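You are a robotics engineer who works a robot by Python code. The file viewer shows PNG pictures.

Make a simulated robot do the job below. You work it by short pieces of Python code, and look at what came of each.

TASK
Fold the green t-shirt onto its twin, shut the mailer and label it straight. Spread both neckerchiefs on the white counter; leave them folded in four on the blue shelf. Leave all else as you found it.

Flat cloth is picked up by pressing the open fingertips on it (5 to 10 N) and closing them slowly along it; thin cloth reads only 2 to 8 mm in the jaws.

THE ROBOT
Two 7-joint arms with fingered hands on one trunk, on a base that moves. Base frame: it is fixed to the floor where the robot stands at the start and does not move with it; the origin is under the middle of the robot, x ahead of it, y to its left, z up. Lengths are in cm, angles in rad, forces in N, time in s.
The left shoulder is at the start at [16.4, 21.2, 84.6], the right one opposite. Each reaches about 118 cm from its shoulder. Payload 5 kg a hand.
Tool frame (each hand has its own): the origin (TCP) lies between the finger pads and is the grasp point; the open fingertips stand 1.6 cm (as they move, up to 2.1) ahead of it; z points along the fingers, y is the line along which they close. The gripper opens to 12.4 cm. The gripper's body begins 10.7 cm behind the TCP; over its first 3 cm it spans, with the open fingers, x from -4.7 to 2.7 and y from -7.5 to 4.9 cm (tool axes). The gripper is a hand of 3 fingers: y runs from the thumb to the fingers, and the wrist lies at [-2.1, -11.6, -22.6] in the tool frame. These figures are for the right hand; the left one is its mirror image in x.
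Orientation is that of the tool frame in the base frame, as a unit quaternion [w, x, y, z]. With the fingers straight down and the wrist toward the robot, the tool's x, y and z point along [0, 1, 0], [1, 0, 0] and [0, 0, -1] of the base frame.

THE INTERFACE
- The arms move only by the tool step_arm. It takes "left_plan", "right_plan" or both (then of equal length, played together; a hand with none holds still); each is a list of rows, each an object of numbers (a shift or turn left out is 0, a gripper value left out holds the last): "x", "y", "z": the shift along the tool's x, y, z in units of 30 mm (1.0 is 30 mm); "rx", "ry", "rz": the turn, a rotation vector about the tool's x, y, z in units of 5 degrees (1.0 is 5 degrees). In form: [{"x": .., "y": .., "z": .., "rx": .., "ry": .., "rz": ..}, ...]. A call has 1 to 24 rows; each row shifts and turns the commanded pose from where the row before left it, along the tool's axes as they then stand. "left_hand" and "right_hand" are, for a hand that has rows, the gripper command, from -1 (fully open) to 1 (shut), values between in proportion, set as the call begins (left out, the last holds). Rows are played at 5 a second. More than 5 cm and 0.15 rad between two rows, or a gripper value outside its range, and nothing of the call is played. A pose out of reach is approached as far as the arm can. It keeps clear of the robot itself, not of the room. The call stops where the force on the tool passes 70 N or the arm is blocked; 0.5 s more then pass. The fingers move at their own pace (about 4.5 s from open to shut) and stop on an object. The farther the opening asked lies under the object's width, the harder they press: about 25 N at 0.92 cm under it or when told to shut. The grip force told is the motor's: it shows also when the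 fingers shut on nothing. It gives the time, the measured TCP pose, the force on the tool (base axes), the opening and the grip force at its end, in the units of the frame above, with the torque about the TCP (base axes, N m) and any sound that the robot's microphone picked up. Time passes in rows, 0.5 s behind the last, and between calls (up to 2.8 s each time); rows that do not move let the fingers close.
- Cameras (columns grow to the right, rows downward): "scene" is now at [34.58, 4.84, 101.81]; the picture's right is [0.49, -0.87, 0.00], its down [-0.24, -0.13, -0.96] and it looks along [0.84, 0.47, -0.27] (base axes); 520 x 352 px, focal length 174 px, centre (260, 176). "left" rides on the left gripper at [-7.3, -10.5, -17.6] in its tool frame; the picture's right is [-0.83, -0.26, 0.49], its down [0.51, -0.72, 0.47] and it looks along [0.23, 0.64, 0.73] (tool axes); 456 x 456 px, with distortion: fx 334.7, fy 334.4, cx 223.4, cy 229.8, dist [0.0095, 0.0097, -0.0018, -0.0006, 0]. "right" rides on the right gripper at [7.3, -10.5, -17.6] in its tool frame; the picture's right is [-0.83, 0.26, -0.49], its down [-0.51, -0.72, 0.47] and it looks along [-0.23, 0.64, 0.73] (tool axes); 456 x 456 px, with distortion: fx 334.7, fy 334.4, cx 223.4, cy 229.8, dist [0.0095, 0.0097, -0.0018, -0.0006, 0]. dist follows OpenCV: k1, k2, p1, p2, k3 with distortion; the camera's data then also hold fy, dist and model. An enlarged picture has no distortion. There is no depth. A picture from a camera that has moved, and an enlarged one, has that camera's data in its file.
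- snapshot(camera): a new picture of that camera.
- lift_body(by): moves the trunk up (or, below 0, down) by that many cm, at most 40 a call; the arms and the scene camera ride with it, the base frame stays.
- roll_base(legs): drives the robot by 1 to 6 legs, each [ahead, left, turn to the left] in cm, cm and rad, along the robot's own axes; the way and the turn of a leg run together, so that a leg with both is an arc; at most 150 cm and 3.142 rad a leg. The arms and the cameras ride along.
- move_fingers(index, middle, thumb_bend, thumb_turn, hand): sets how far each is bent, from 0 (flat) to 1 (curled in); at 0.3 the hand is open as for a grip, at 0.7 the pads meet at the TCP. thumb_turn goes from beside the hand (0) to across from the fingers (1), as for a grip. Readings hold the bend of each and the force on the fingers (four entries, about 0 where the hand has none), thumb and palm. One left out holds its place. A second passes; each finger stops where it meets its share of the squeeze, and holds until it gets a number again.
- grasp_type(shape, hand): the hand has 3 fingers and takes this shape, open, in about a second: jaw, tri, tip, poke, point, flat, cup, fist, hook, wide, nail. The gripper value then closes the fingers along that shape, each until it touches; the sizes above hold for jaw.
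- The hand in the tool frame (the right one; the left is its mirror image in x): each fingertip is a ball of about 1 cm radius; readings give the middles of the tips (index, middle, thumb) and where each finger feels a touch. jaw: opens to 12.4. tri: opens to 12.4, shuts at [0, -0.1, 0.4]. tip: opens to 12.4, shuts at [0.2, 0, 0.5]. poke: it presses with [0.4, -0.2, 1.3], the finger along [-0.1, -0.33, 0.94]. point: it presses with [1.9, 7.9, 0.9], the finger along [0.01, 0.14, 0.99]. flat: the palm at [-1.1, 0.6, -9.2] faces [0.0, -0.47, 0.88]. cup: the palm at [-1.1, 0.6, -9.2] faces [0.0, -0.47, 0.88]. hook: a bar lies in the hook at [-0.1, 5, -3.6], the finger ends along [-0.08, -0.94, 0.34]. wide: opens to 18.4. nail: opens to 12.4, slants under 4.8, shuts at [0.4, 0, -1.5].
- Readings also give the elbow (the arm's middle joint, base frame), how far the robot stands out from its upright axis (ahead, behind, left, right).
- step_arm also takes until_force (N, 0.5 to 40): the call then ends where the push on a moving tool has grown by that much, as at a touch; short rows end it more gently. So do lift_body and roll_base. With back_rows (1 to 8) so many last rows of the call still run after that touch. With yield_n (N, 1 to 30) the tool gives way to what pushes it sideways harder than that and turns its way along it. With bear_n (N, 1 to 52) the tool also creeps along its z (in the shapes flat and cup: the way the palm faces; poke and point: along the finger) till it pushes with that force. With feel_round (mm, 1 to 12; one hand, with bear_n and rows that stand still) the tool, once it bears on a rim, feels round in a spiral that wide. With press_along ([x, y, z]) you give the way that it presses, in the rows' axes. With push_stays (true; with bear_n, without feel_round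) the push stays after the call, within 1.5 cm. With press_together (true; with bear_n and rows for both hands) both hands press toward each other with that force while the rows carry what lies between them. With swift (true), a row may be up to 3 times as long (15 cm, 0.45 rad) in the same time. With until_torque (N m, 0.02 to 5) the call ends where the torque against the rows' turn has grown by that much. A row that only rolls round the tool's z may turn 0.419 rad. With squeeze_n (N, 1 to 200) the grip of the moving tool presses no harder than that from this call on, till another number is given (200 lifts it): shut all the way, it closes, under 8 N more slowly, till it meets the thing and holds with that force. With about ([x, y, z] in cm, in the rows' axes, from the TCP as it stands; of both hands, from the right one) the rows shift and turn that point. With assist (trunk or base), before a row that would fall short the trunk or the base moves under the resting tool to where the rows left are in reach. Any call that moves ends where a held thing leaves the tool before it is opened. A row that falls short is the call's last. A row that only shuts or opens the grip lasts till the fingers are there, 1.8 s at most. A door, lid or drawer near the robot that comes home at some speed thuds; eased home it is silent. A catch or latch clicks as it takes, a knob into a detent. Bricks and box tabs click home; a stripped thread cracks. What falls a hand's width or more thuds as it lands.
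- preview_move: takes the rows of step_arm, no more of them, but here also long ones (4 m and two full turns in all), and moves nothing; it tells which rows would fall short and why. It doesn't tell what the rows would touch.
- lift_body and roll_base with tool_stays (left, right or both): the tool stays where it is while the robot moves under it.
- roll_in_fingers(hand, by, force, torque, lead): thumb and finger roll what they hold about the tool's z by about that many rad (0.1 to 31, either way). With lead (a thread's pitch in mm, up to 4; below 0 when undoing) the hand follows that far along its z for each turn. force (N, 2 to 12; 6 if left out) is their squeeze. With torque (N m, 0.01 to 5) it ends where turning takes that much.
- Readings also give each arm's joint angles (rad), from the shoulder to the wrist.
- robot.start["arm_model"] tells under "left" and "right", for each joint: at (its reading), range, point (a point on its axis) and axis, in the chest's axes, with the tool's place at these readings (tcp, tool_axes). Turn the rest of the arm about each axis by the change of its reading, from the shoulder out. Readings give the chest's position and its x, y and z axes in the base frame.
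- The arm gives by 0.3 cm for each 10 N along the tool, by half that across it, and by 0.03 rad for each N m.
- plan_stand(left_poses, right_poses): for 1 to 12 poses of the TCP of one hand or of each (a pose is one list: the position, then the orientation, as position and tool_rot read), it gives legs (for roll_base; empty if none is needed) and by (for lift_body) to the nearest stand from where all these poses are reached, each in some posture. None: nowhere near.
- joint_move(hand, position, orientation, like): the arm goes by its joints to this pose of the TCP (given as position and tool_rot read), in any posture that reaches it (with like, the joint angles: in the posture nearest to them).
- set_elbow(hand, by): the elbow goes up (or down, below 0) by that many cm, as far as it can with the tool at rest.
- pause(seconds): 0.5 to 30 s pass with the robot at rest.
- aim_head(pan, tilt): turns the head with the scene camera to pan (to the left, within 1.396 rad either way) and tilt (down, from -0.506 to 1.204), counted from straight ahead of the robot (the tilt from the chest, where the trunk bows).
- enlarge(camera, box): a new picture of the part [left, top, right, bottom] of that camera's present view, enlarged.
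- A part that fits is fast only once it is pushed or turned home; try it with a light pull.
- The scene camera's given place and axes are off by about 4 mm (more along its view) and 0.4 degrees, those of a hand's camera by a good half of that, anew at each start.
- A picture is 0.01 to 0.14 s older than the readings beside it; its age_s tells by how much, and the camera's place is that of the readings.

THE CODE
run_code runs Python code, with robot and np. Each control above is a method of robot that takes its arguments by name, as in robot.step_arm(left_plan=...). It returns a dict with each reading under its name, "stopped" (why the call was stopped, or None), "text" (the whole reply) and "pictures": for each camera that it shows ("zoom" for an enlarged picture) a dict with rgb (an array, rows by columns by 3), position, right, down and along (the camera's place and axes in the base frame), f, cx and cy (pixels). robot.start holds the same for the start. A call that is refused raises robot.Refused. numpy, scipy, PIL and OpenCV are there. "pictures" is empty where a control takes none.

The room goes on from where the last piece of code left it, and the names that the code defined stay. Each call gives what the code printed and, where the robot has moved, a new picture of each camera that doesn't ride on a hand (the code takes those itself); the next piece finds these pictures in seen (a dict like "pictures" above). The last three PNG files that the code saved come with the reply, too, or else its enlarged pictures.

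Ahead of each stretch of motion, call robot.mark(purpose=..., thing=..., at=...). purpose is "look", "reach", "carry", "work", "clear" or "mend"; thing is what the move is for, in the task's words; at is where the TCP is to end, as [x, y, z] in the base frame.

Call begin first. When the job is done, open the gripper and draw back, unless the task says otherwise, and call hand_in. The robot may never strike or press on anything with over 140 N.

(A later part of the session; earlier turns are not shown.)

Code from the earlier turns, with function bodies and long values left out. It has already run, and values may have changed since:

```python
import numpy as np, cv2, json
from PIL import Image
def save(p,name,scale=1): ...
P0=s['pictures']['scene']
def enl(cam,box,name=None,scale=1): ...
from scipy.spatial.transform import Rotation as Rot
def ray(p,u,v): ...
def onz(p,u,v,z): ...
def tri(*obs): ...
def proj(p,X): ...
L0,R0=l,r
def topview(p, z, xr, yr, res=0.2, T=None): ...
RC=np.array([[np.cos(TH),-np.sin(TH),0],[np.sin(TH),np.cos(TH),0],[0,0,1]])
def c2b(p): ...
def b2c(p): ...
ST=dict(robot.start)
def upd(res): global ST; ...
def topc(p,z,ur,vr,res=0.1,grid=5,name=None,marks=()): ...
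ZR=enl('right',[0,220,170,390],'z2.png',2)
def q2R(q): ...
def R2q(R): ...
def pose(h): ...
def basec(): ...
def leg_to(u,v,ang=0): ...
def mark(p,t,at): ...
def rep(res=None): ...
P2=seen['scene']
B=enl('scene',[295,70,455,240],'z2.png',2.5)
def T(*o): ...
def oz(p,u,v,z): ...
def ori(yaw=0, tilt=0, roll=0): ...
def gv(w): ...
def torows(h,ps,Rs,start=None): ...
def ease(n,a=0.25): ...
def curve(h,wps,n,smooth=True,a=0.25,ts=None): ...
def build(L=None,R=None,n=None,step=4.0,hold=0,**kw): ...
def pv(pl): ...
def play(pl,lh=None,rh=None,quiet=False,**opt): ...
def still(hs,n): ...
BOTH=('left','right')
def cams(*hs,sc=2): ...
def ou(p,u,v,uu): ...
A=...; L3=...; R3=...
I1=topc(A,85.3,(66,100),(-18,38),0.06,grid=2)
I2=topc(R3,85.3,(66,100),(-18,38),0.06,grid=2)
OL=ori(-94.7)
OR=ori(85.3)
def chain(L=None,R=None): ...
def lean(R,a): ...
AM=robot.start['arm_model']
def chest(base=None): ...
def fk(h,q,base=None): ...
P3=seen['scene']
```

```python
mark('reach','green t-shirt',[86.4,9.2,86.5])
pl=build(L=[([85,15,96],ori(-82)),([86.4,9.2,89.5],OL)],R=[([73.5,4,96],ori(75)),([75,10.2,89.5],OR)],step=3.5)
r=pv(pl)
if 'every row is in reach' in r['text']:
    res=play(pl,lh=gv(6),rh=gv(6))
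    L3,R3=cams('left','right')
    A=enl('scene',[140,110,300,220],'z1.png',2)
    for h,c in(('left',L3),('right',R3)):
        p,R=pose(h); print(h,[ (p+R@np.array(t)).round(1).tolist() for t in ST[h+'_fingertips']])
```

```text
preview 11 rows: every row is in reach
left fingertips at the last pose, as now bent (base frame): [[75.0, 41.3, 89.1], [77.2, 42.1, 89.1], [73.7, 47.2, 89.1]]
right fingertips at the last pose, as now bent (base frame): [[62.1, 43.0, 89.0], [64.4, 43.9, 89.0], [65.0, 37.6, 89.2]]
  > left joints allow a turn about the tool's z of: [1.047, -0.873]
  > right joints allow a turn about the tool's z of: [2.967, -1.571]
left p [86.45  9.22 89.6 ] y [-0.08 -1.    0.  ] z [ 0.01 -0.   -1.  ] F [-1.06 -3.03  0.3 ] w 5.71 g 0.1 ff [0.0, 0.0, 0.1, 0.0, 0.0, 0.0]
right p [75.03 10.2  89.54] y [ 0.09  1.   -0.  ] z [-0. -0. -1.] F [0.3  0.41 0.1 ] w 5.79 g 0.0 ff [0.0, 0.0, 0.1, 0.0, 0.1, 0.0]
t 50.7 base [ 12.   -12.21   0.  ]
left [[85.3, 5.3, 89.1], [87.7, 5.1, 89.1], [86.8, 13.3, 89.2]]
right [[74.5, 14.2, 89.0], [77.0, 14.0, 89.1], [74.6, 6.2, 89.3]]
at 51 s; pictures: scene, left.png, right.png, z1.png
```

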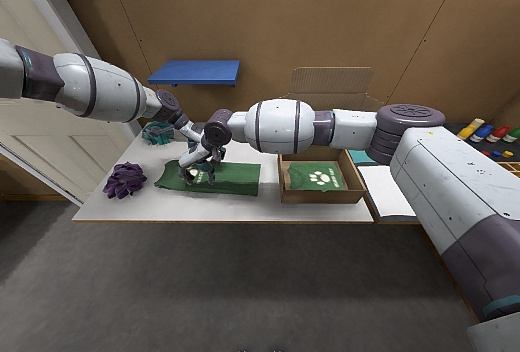

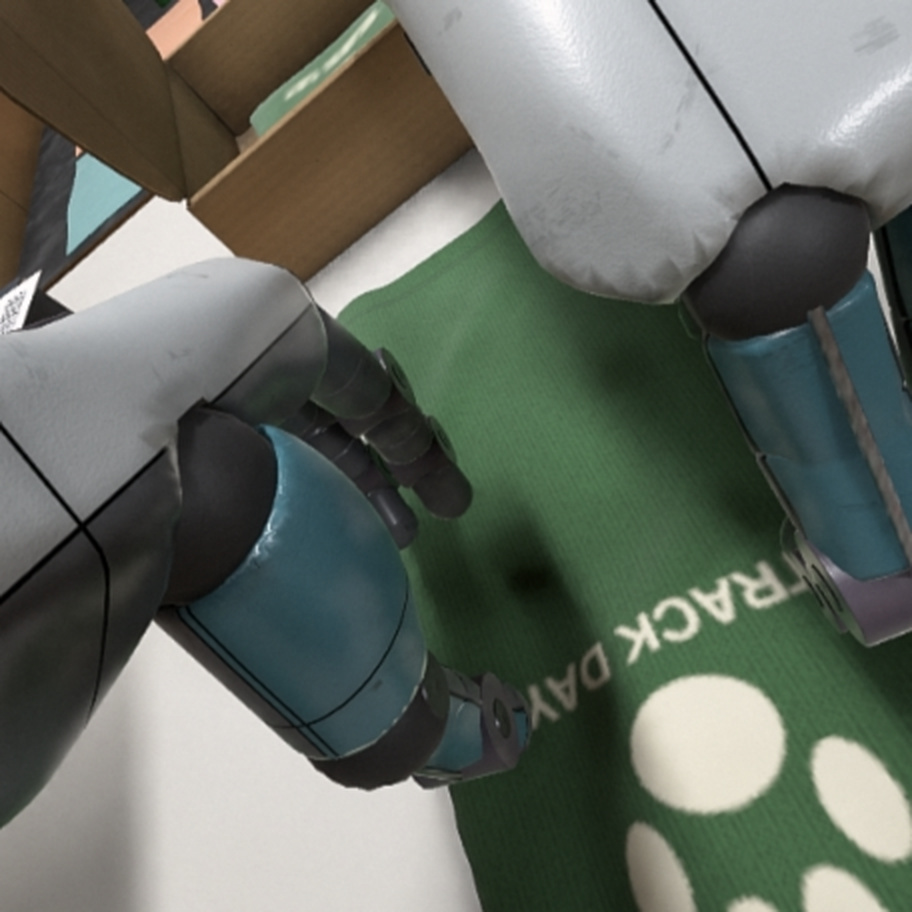

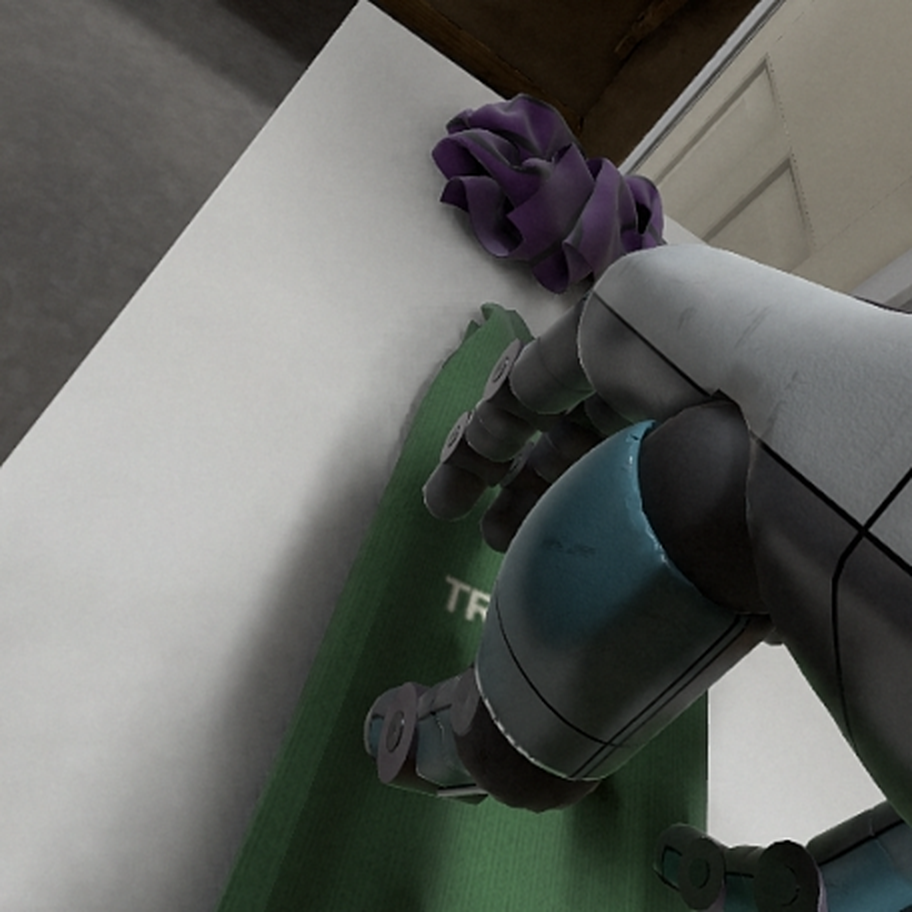

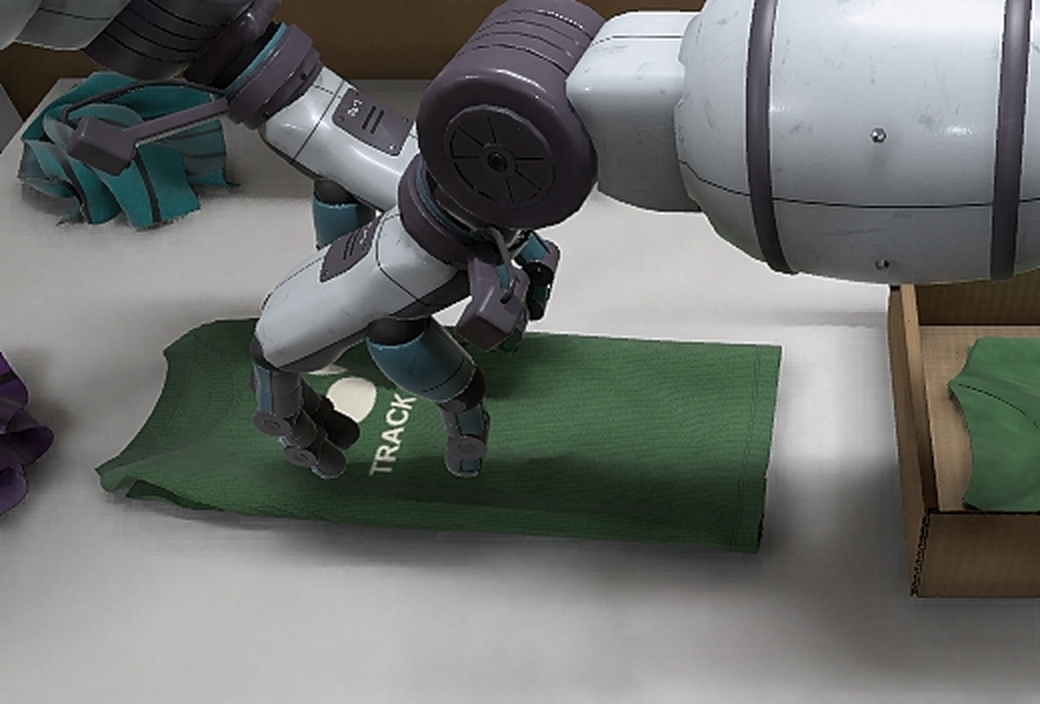

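```python
pl=build(L=[[86.4,9.2,87.2]],R=[[74.9,10.2,87.2]],n=3,a=0,hold=5)
res=play(pl,bear_n=8)
res=play(still(BOTH,12),lh=1,rh=1,bear_n=8)
L3,R3=cams('left','right')
A=enl('scene',[140,110,300,220],'z1.png',2)
```

```text
> left joints allow a turn about the tool's z of: [0.873, -0.873]
  > right joints allow a turn about the tool's z of: [2.967, -1.571]
left p [86.4   9.07 86.1 ] y [-0.09 -1.    0.  ] z [ 0.01 -0.   -1.  ] F [-1.24 -1.74  7.5 ] w 5.98 g 0.1 ff [0.0, 0.0, 0.1, 0.1, 0.0, 0.0]
right p [74.88 10.19 85.66] y [0.09 1.   0.  ] z [ 0.  0. -1.] F [ 0.15 -0.4   8.1 ] w 5.95 g 0.1 ff [0.0, 0.0, 0.0, 0.0, 0.1, 0.1]
t 52.8 base [ 12.   -12.22   0.  ]
  > left joints allow a turn about the tool's z of: [0.873, -0.873]
  > right joints allow a turn about the tool's z of: [2.967, -1.571]
left p [86.39  9.12 86.16] y [-0.08 -1.   -0.  ] z [ 0.01 -0.   -1.  ] F [-1.14 -3.22  8.4 ] w 0.0 g 25.0 ff [0.0, 0.0, 0.1, 0.0, 0.0, 0.0]
right p [74.83 10.25 85.71] y [0.09 1.   0.  ] z [ 0.  0. -1.] F [-0.14  1.61  7.5 ] w 0.0 g 24.8 ff [0.0, 0.0, 0.0, 0.1, 0.1, 0.1]
t 58.4 base [ 12.   -12.21   0.  ]
at 58 s; pictures: scene, left.png, right.png, z1.png
```

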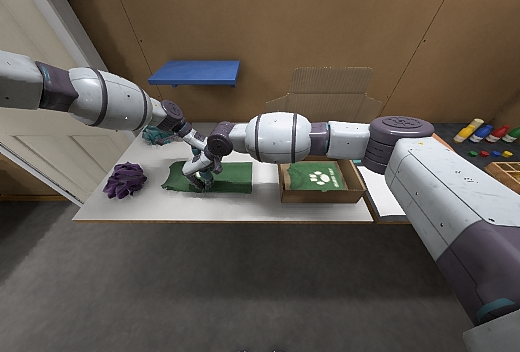

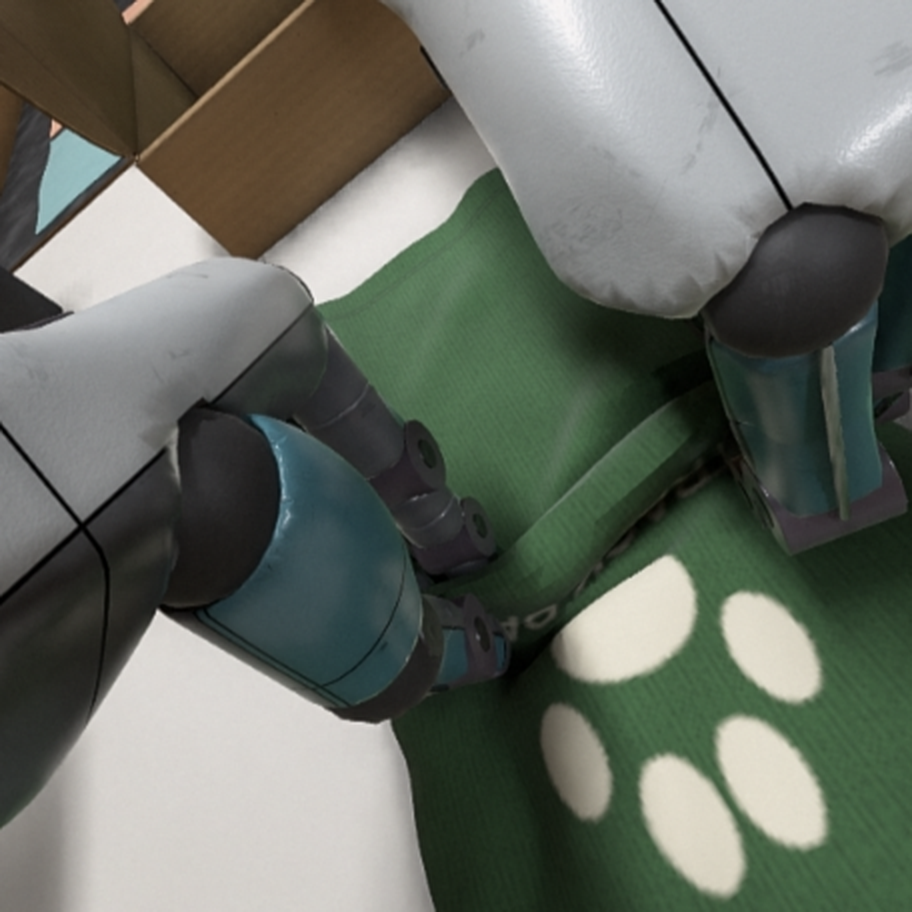

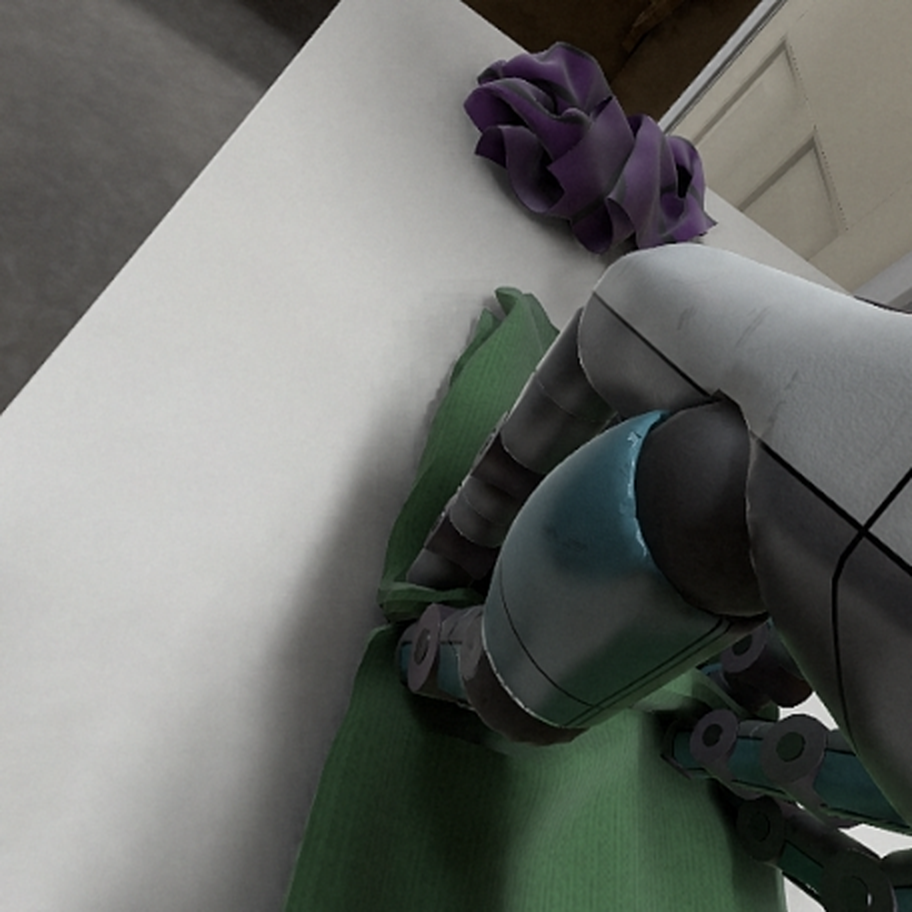

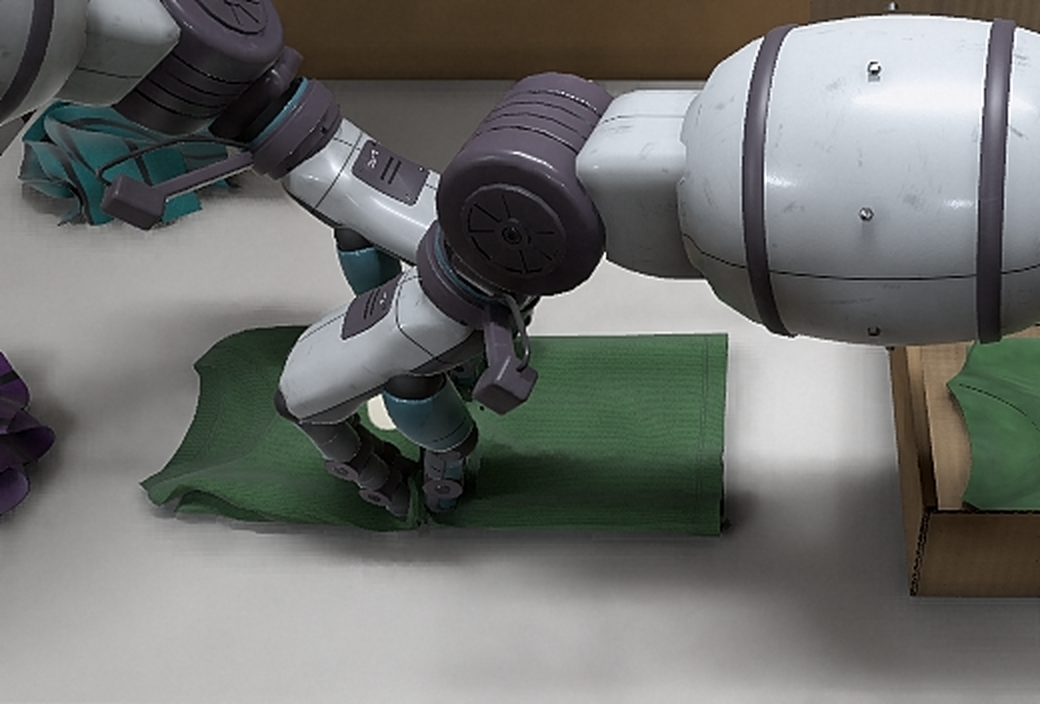

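```python
mark('carry','green t-shirt',[85,-44,90.5])
OL2=lean(ori(-90),6);OR2=lean(ori(90),6)
pl=build(L=[([86,9.2,98],ori(-93)),([85.2,8,116.5],OL2)],R=[([74.45,9.9,97.6],ori(87)),([73.6,8,116.1],OR2)],step=2.2,ts=[0.4,1])
r=pv(pl)
if 'every row is in reach' in r['text']:
    res=play(pl)
    L3,R3=cams('left','right')
    A=enl('scene',[120,90,300,230],'z1.png',2)
```

```text
preview 18 rows: every row is in reach
left fingertips at the last pose, as now bent (base frame): [[73.4, 42.1, 115.5], [75.9, 43.1, 115.7], [73.4, 44.5, 115.5]]
right fingertips at the last pose, as now bent (base frame): [[63.1, 38.2, 115.1], [64.9, 39.2, 115.3], [64.6, 36.4, 115.3]]
  > left joints allow a turn about the tool's z of: [1.571, -0.873]
  > right joints allow a turn about the tool's z of: [2.793, -1.571]
left p [ 85.21   8.11 116.04] y [-0. -1.  0.] z [ 0.1  -0.   -0.99] F [-2.85 -3.09  0.  ] w 0.0 g 25.2 ff [0.0, 0.0, 0.0, 0.0, 0.0, 0.0]
right p [ 73.61   7.97 115.7 ] y [ 0.  1. -0.] z [ 0.11 -0.   -0.99] F [ 1.88  1.23 -0.1 ] w 0.0 g 25.0 ff [0.1, 0.1, 0.0, 0.0, 0.0, 0.1]
t 62.4 base [ 11.99 -12.22   0.  ]
at 63 s; pictures: scene, left.png, right.png, z1.png
```

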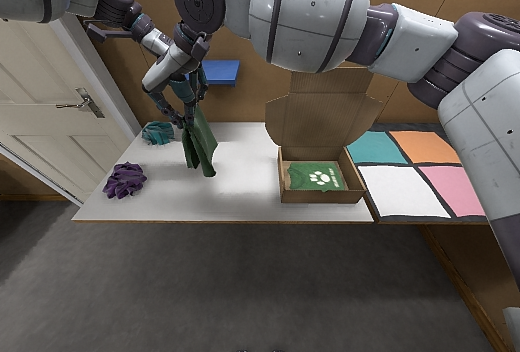

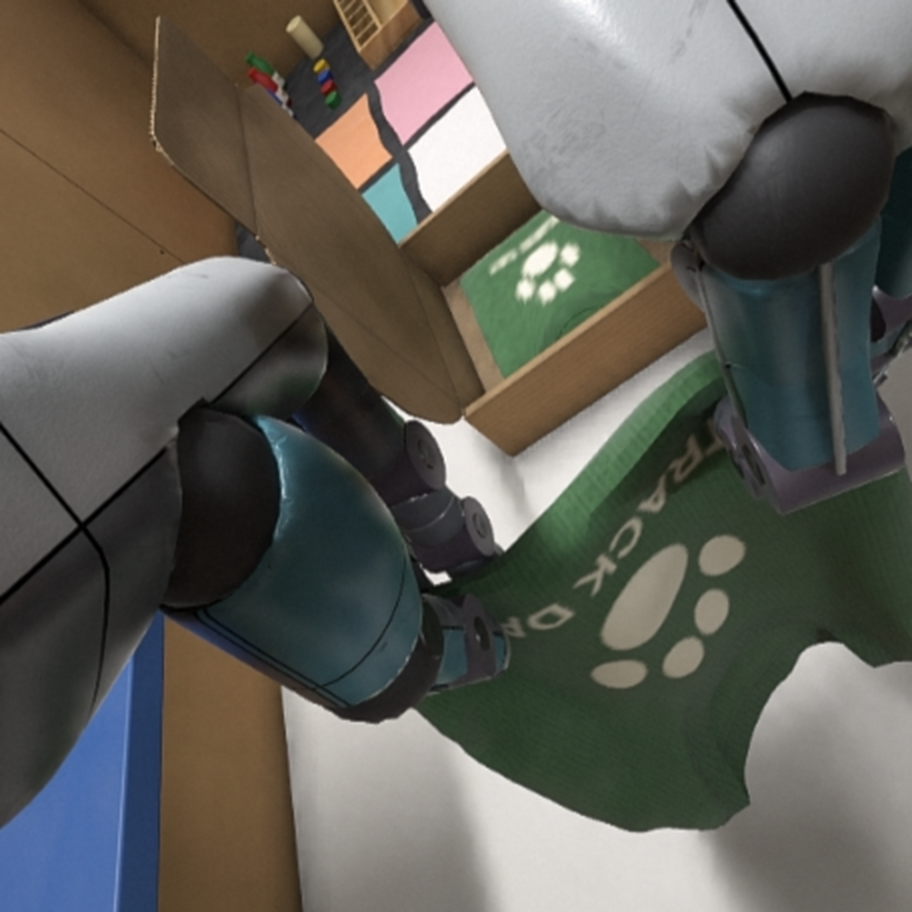

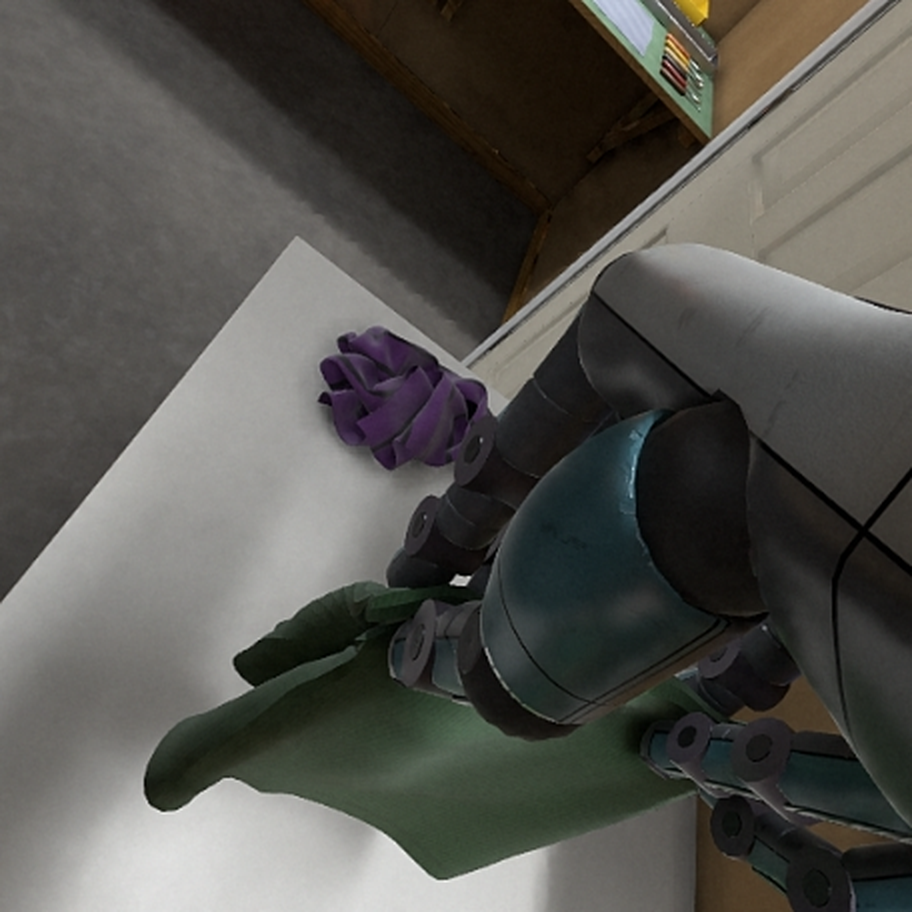

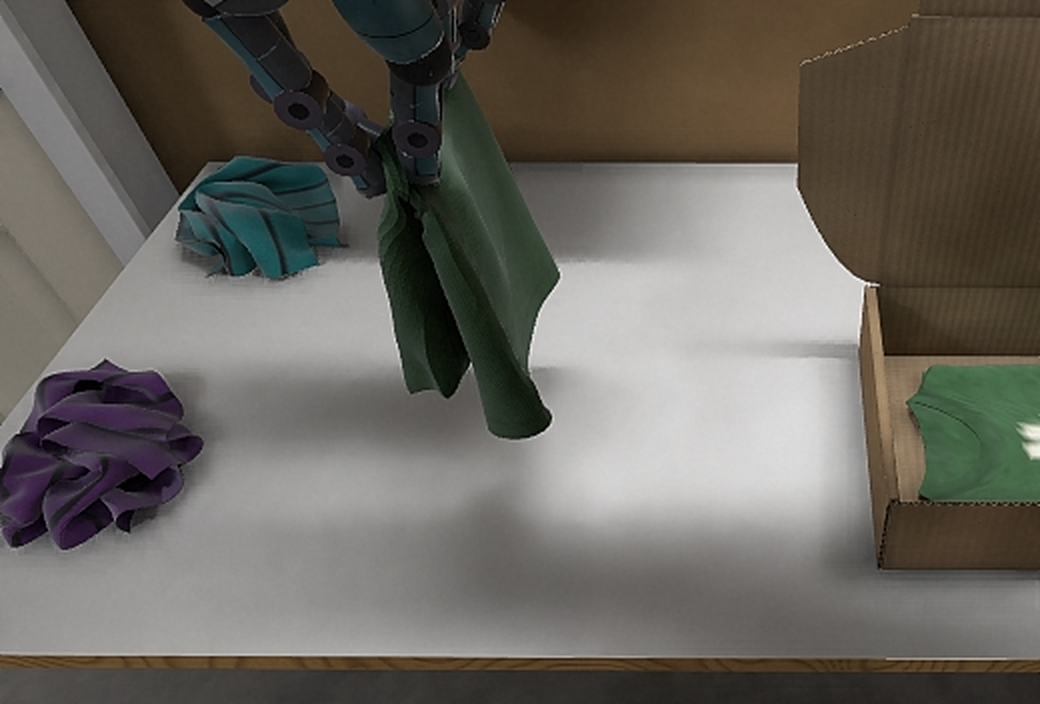

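```python
print('hem near',T((A,525/2,437/2),(R3,160/2,808/2)))
print('hem far',T((A,560/2,277/2),(R3,441/2,879/2)))
print('collar near',T((A,446/2,398/2),(R3,235/2,662/2)),T((A,408/2,392/2),(L3,875/2,665/2)))
print('collar far (L)',[oz(L3,750/2,803/2,z) for z in(94,95,96)],[oz(L3,640/2,830/2,z) for z in(96,97)])
print('twin paw',T((L3,540/2,258/2),(ZR,586/2,452/2),(B,620/2.5,667/2.5),(R0,335/2,459/2)))
print('twin BR',T((L3,463/2,277/2),(ZR,720/2,284/2),(B,655/2.5,573/2.5),(R0,400/2,381/2)))
print('box BL top',T((L3,463/2,415/2),(A,866/2,286/2)),'BL bot',oz(L3,512/2,456/2,84))
z=enl('scene',[170,130,230,190],'z2.png',2)
```

```text
hem near (array([72.81,  3.61, 94.62]), [1.07, 1.07])
hem far (array([89.96,  4.98, 94.44]), [0.05, 0.05])
collar near (array([72.24,  8.86, 98.76]), [0.03, 0.03]) (array([75.06, 11.73, 97.12]), [0.93, 0.93])
collar far (L) [array([84.09, 13.5 , 94.  ]), array([83.89, 13.63, 95.  ]), array([83.69, 13.76, 96.  ])] [array([89.22, 12.99, 96.  ]), array([88.87, 13.14, 97.  ])]
twin paw (array([ 79.09, -38.81,  86.83]), [0.65, 0.67, 0.93, 0.16])
twin BR (array([ 87.58, -44.72,  87.28]), [0.99, 0.8, 0.88, 0.56])
box BL top (array([ 90.37, -20.24,  93.42]), [0.26, 0.26]) BL bot [ 90.89 -21.46  84.  ]
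at 63 s; pictures: z2.png
```

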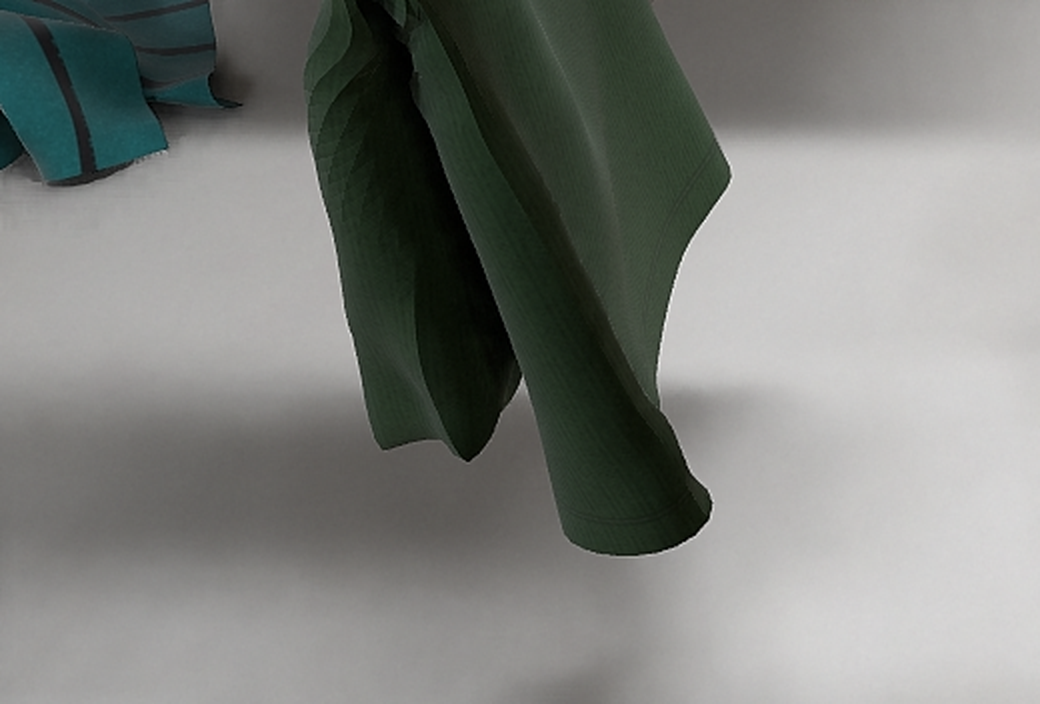

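```python
res=upd(robot.roll_base(legs=[leg_to(11.9,-42)])); rep(res)
L3,R3=cams('left','right')
A=enl('scene',[160,80,340,230],'z1.png',2)
```

```text
left p [ 85.18 -21.38 116.07] y [ 0. -1.  0.] z [ 0.1  -0.   -0.99] F [-2.61 -3.53 -0.1 ] w 0.0 g 25.1 ff [0.0, 0.0, 0.0, 0.0, 0.1, 0.1]
right p [ 73.58 -21.54 115.69] y [-0.  1.  0.] z [ 0.11  0.   -0.99] F [ 1.81  0.82 -0.6 ] w 0.0 g 25.1 ff [0.0, 0.0, 0.0, 0.1, 0.0, 0.1]
t 66.2 base [ 11.71 -42.07   0.01]
at 67 s; pictures: scene, left.png, right.png, z1.png
```

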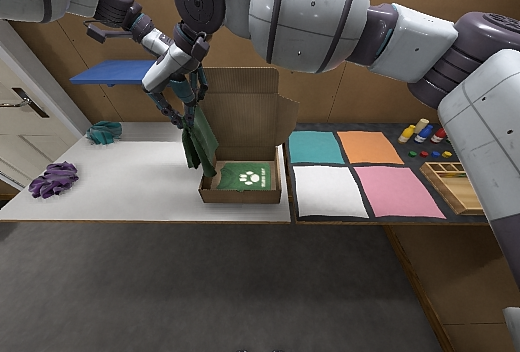

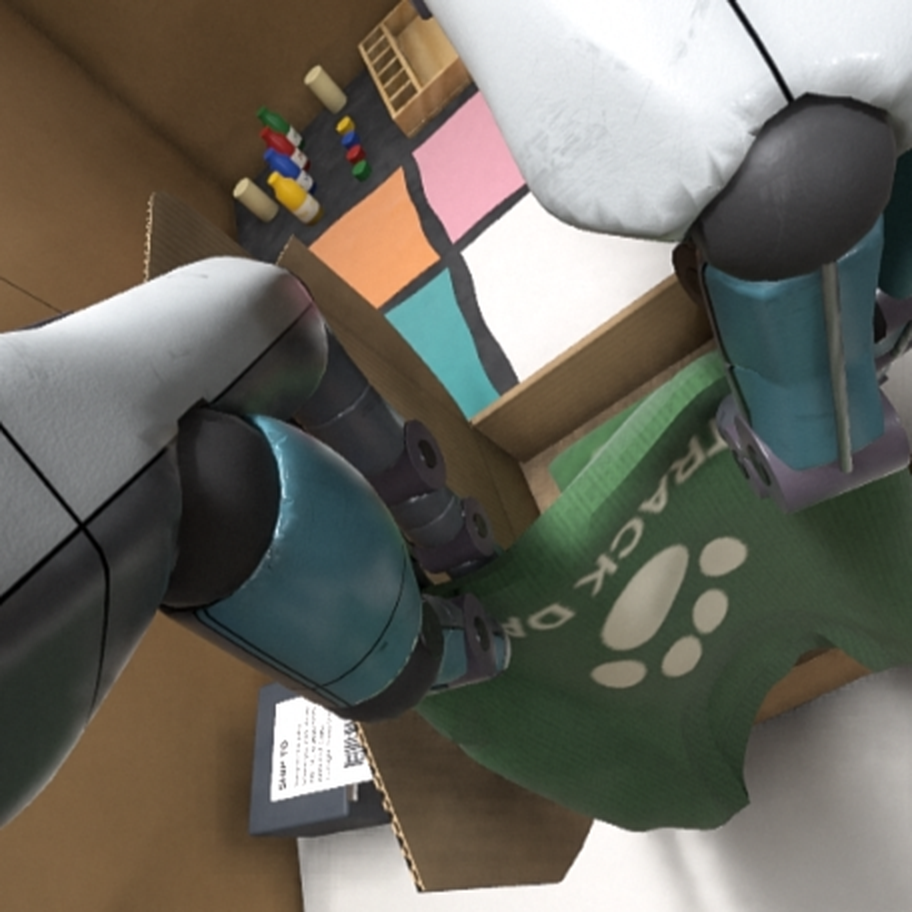

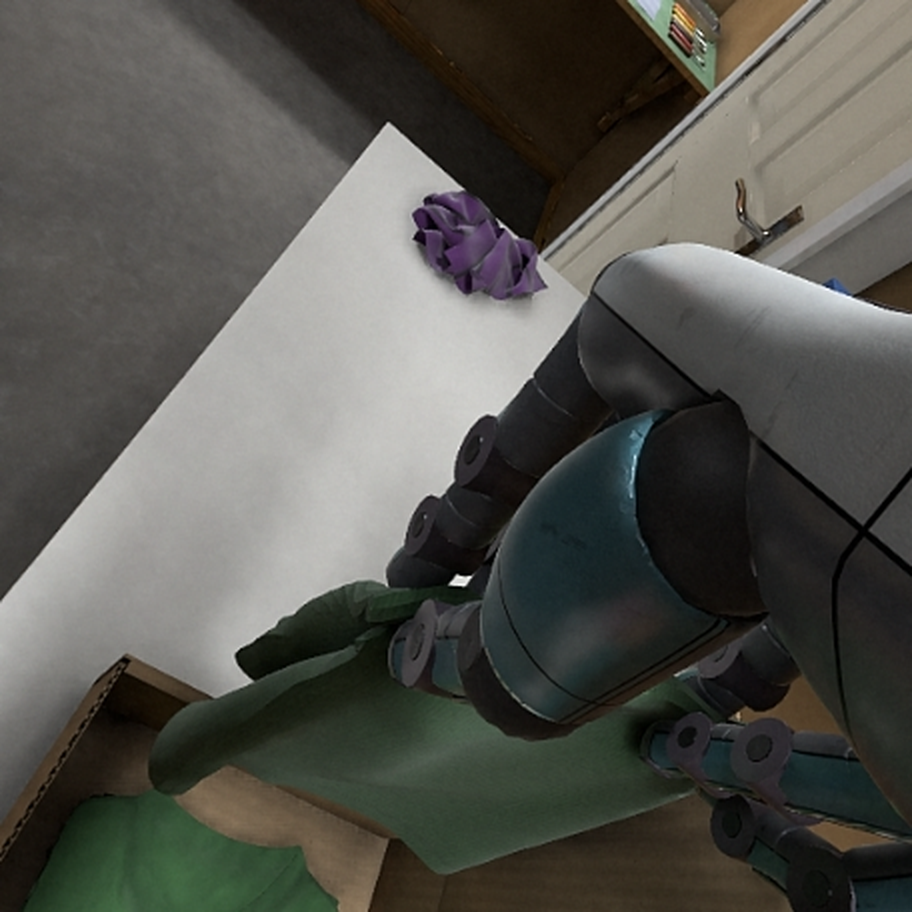

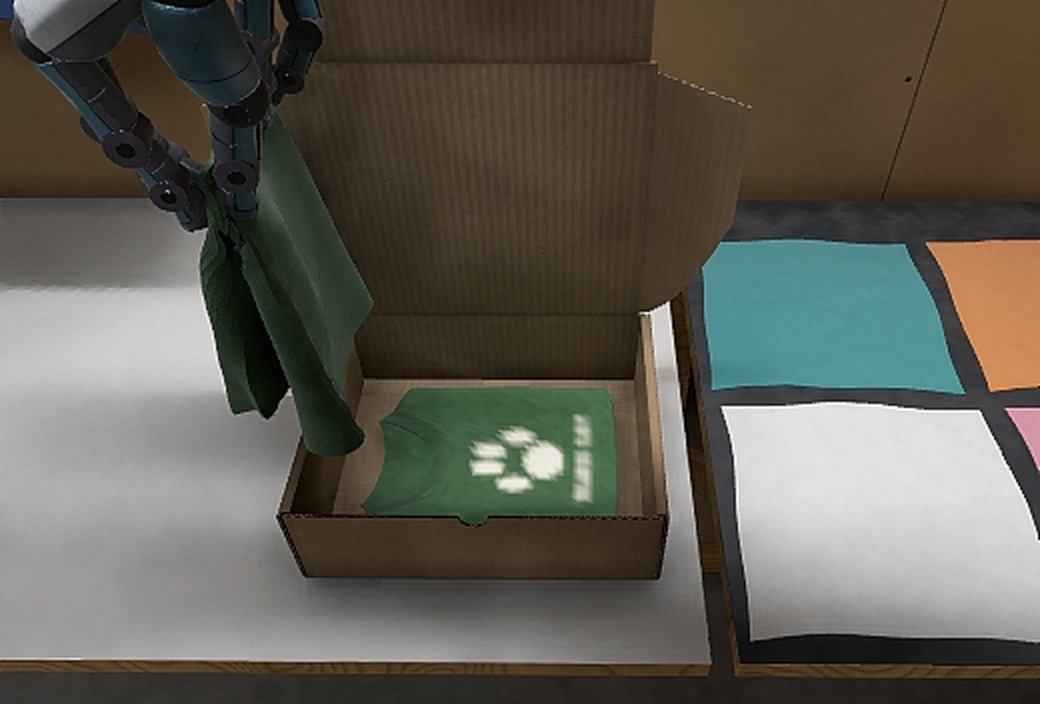

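```python
for n,(u,v) in dict(FL=(277,515),FR=(668,516),BRo=(651,315),BRi=(640,316),FRi=(656,514)).items(): print(n,oz(A,u/2,v/2,92.2))
for n,(u,v) in dict(FLb=(303,577),FRb=(661,579)).items(): print(n,oz(A,u/2,v/2,84))
print('FLtop',T((A,277/2,515/2),(R3,127/2,654/2)),'BRi',T((A,640/2,316/2),(L3,476/2,427/2)))
print('twin colF',T((A,380/2,421/2),(R3,300/2,848/2)),'twinBR',T((A,611/2,390/2),(L3,552/2,466/2)), 'twin FL',T((A,362/2,507/2),(R3,155/2,790/2)))
print('hem near',T((A,340/2,455/2),(R3,168/2,793/2)),'hem far',T((A,374/2,302/2),(R3,442/2,873/2)))
BOXPIC=A
def two(vz,du=0):
    return ([([85.0+du,v,z+0.4],OL2) for v,z in vz],[([73.4+du,v,z],OR2) for v,z in vz])
Lw,Rw=two([(-22.3,108.3),(-28.3,106.4),(-35,102.6),(-40.5,97.2),(-43,92.3)])
pl=build(L=Lw,R=Rw,step=1.8,a=0.12); r=pv(pl)
```

```text
FL [ 68.7  -20.59  92.2 ]
FR [ 68.66 -48.98  92.2 ]
BRo [ 91.34 -49.24  92.2 ]
BRi [ 91.2  -48.24  92.2 ]
FRi [ 68.84 -48.13  92.2 ]
FLb [ 68.63 -20.5   84.  ]
FRb [ 68.5  -49.17  84.  ]
FLtop (array([ 68.03, -20.87,  93.09]), [0.11, 0.11]) BRi (array([ 89.96, -48.11,  93.24]), [0.02, 0.02])
twin colF (array([ 84.79, -24.37,  85.07]), [0.03, 0.03]) twinBR (array([ 87.34, -45.61,  86.43]), [0.15, 0.15]) twin FL (array([ 74.26, -24.73,  85.88]), [0.08, 0.08])
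hem near (array([ 73.02, -25.36,  94.05]), [0.59, 0.59]) hem far (array([ 89.55, -24.48,  94.99]), [0.37, 0.37])
preview 26 rows: every row is in reach
left fingertips at the last pose, as now bent (base frame): [[94.4, -4.3, 92.1], [96.9, -3.4, 92.3], [94.4, -2.0, 92.2]]
right fingertips at the last pose, as now bent (base frame): [[83.6, -8.4, 91.7], [85.9, -7.2, 91.9], [85.4, -10.0, 91.9]]
at 68 s; pictures: scene
```

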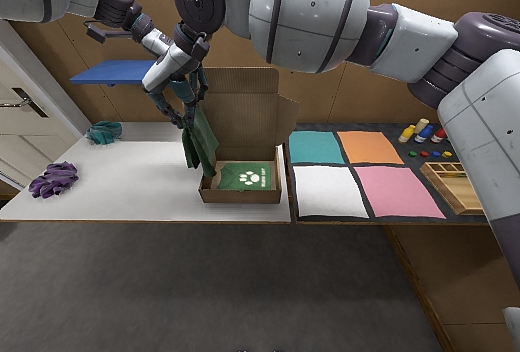

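```python
Lw,Rw=two([(-22.6,107.8),(-28.6,105.8),(-33,103.4)])
pl=build(L=Lw,R=Rw,step=1.6,a=0.15)
res=play(pl)
L3,R3=cams('left','right')
A=enl('scene',[170,100,320,220],'z1.png',2)
```

```text
> left joints allow a turn about the tool's z of: [0.873, -0.524]
  > right joints allow a turn about the tool's z of: [2.967, -1.571]
left p [ 84.92 -32.96 103.75] y [ 0. -1. -0.] z [ 0.1   0.   -0.99] F [-2.35 -3.21  0.  ] w 0.0 g 25.0 ff [0.0, 0.0, 0.1, 0.0, 0.0, 0.1]
right p [ 73.37 -32.88 103.34] y [-0.  1.  0.] z [ 0.11  0.   -0.99] F [ 1.05  0.84 -0.5 ] w 0.0 g 25.3 ff [0.0, 0.1, 0.1, 0.0, 0.0, 0.0]
t 72.0 base [ 11.71 -42.06   0.01]
at 73 s; pictures: scene, left.png, right.png, z1.png
```

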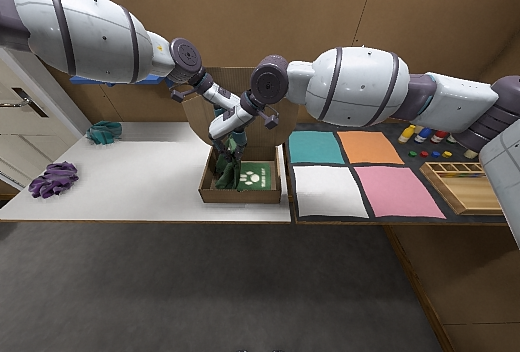

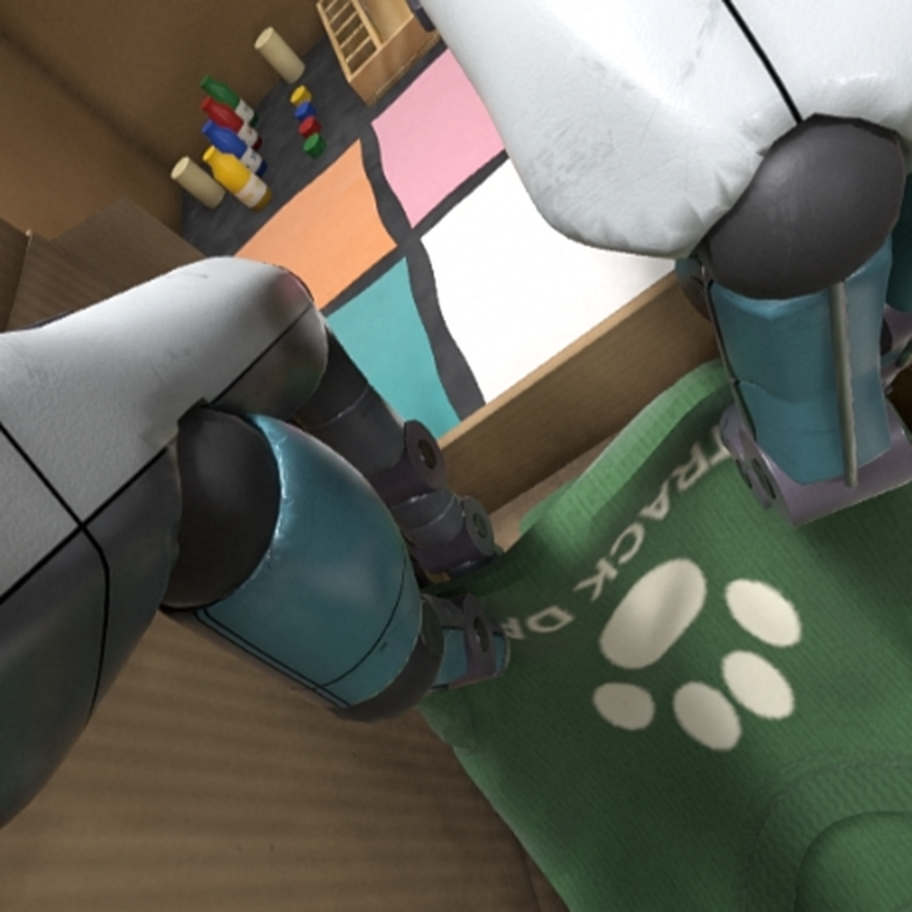

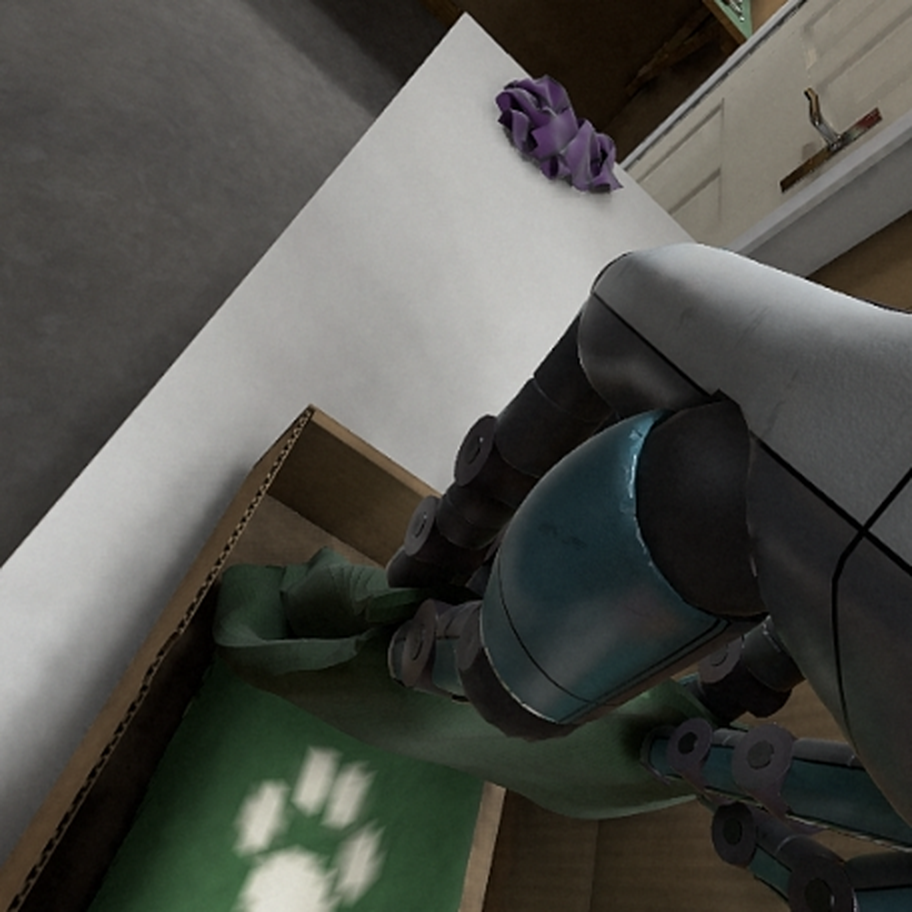

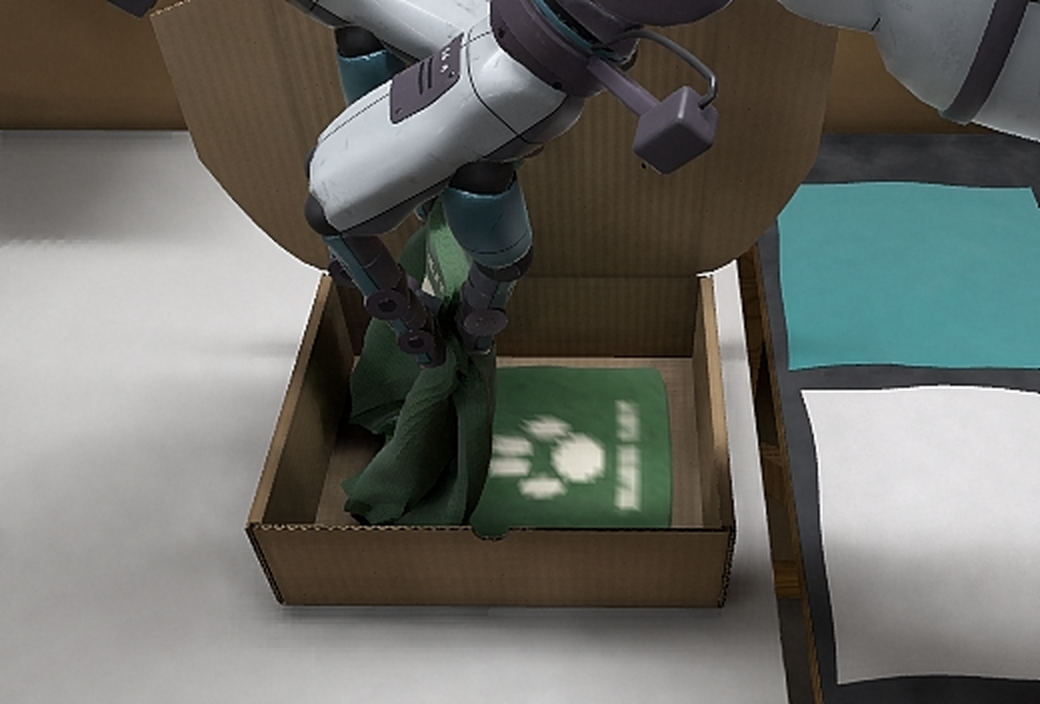

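```python
Lw,Rw=two([(-39.8,97.8),(-43.6,91.4)])
pl=build(L=Lw,R=Rw,step=1.5,a=0.25)
res=play(pl)
L3,R3=cams('left','right')
A=enl('scene',[180,130,310,220],'z1.png',2)
```

```text
> left joints allow a turn about the tool's z of: [0.0, -0.349]
  > right joints allow a turn about the tool's z of: [2.967, -1.571]
left p [ 85.08 -43.5   91.84] y [ 0. -1. -0.] z [ 0.11  0.   -0.99] F [-2.89 -3.18  0.3 ] w 0.0 g 24.7 ff [0.0, 0.0, 0.0, 0.1, 0.0, 0.0]
right p [ 73.4  -43.6   91.43] y [0. 1. 0.] z [ 0.1  -0.   -0.99] F [ 1.53  0.95 -0.1 ] w 0.0 g 24.9 ff [0.1, 0.0, 0.0, 0.1, 0.0, 0.0]
t 76.7 base [ 11.72 -42.05   0.01]
at 77 s; pictures: scene, left.png, right.png, z1.png
```

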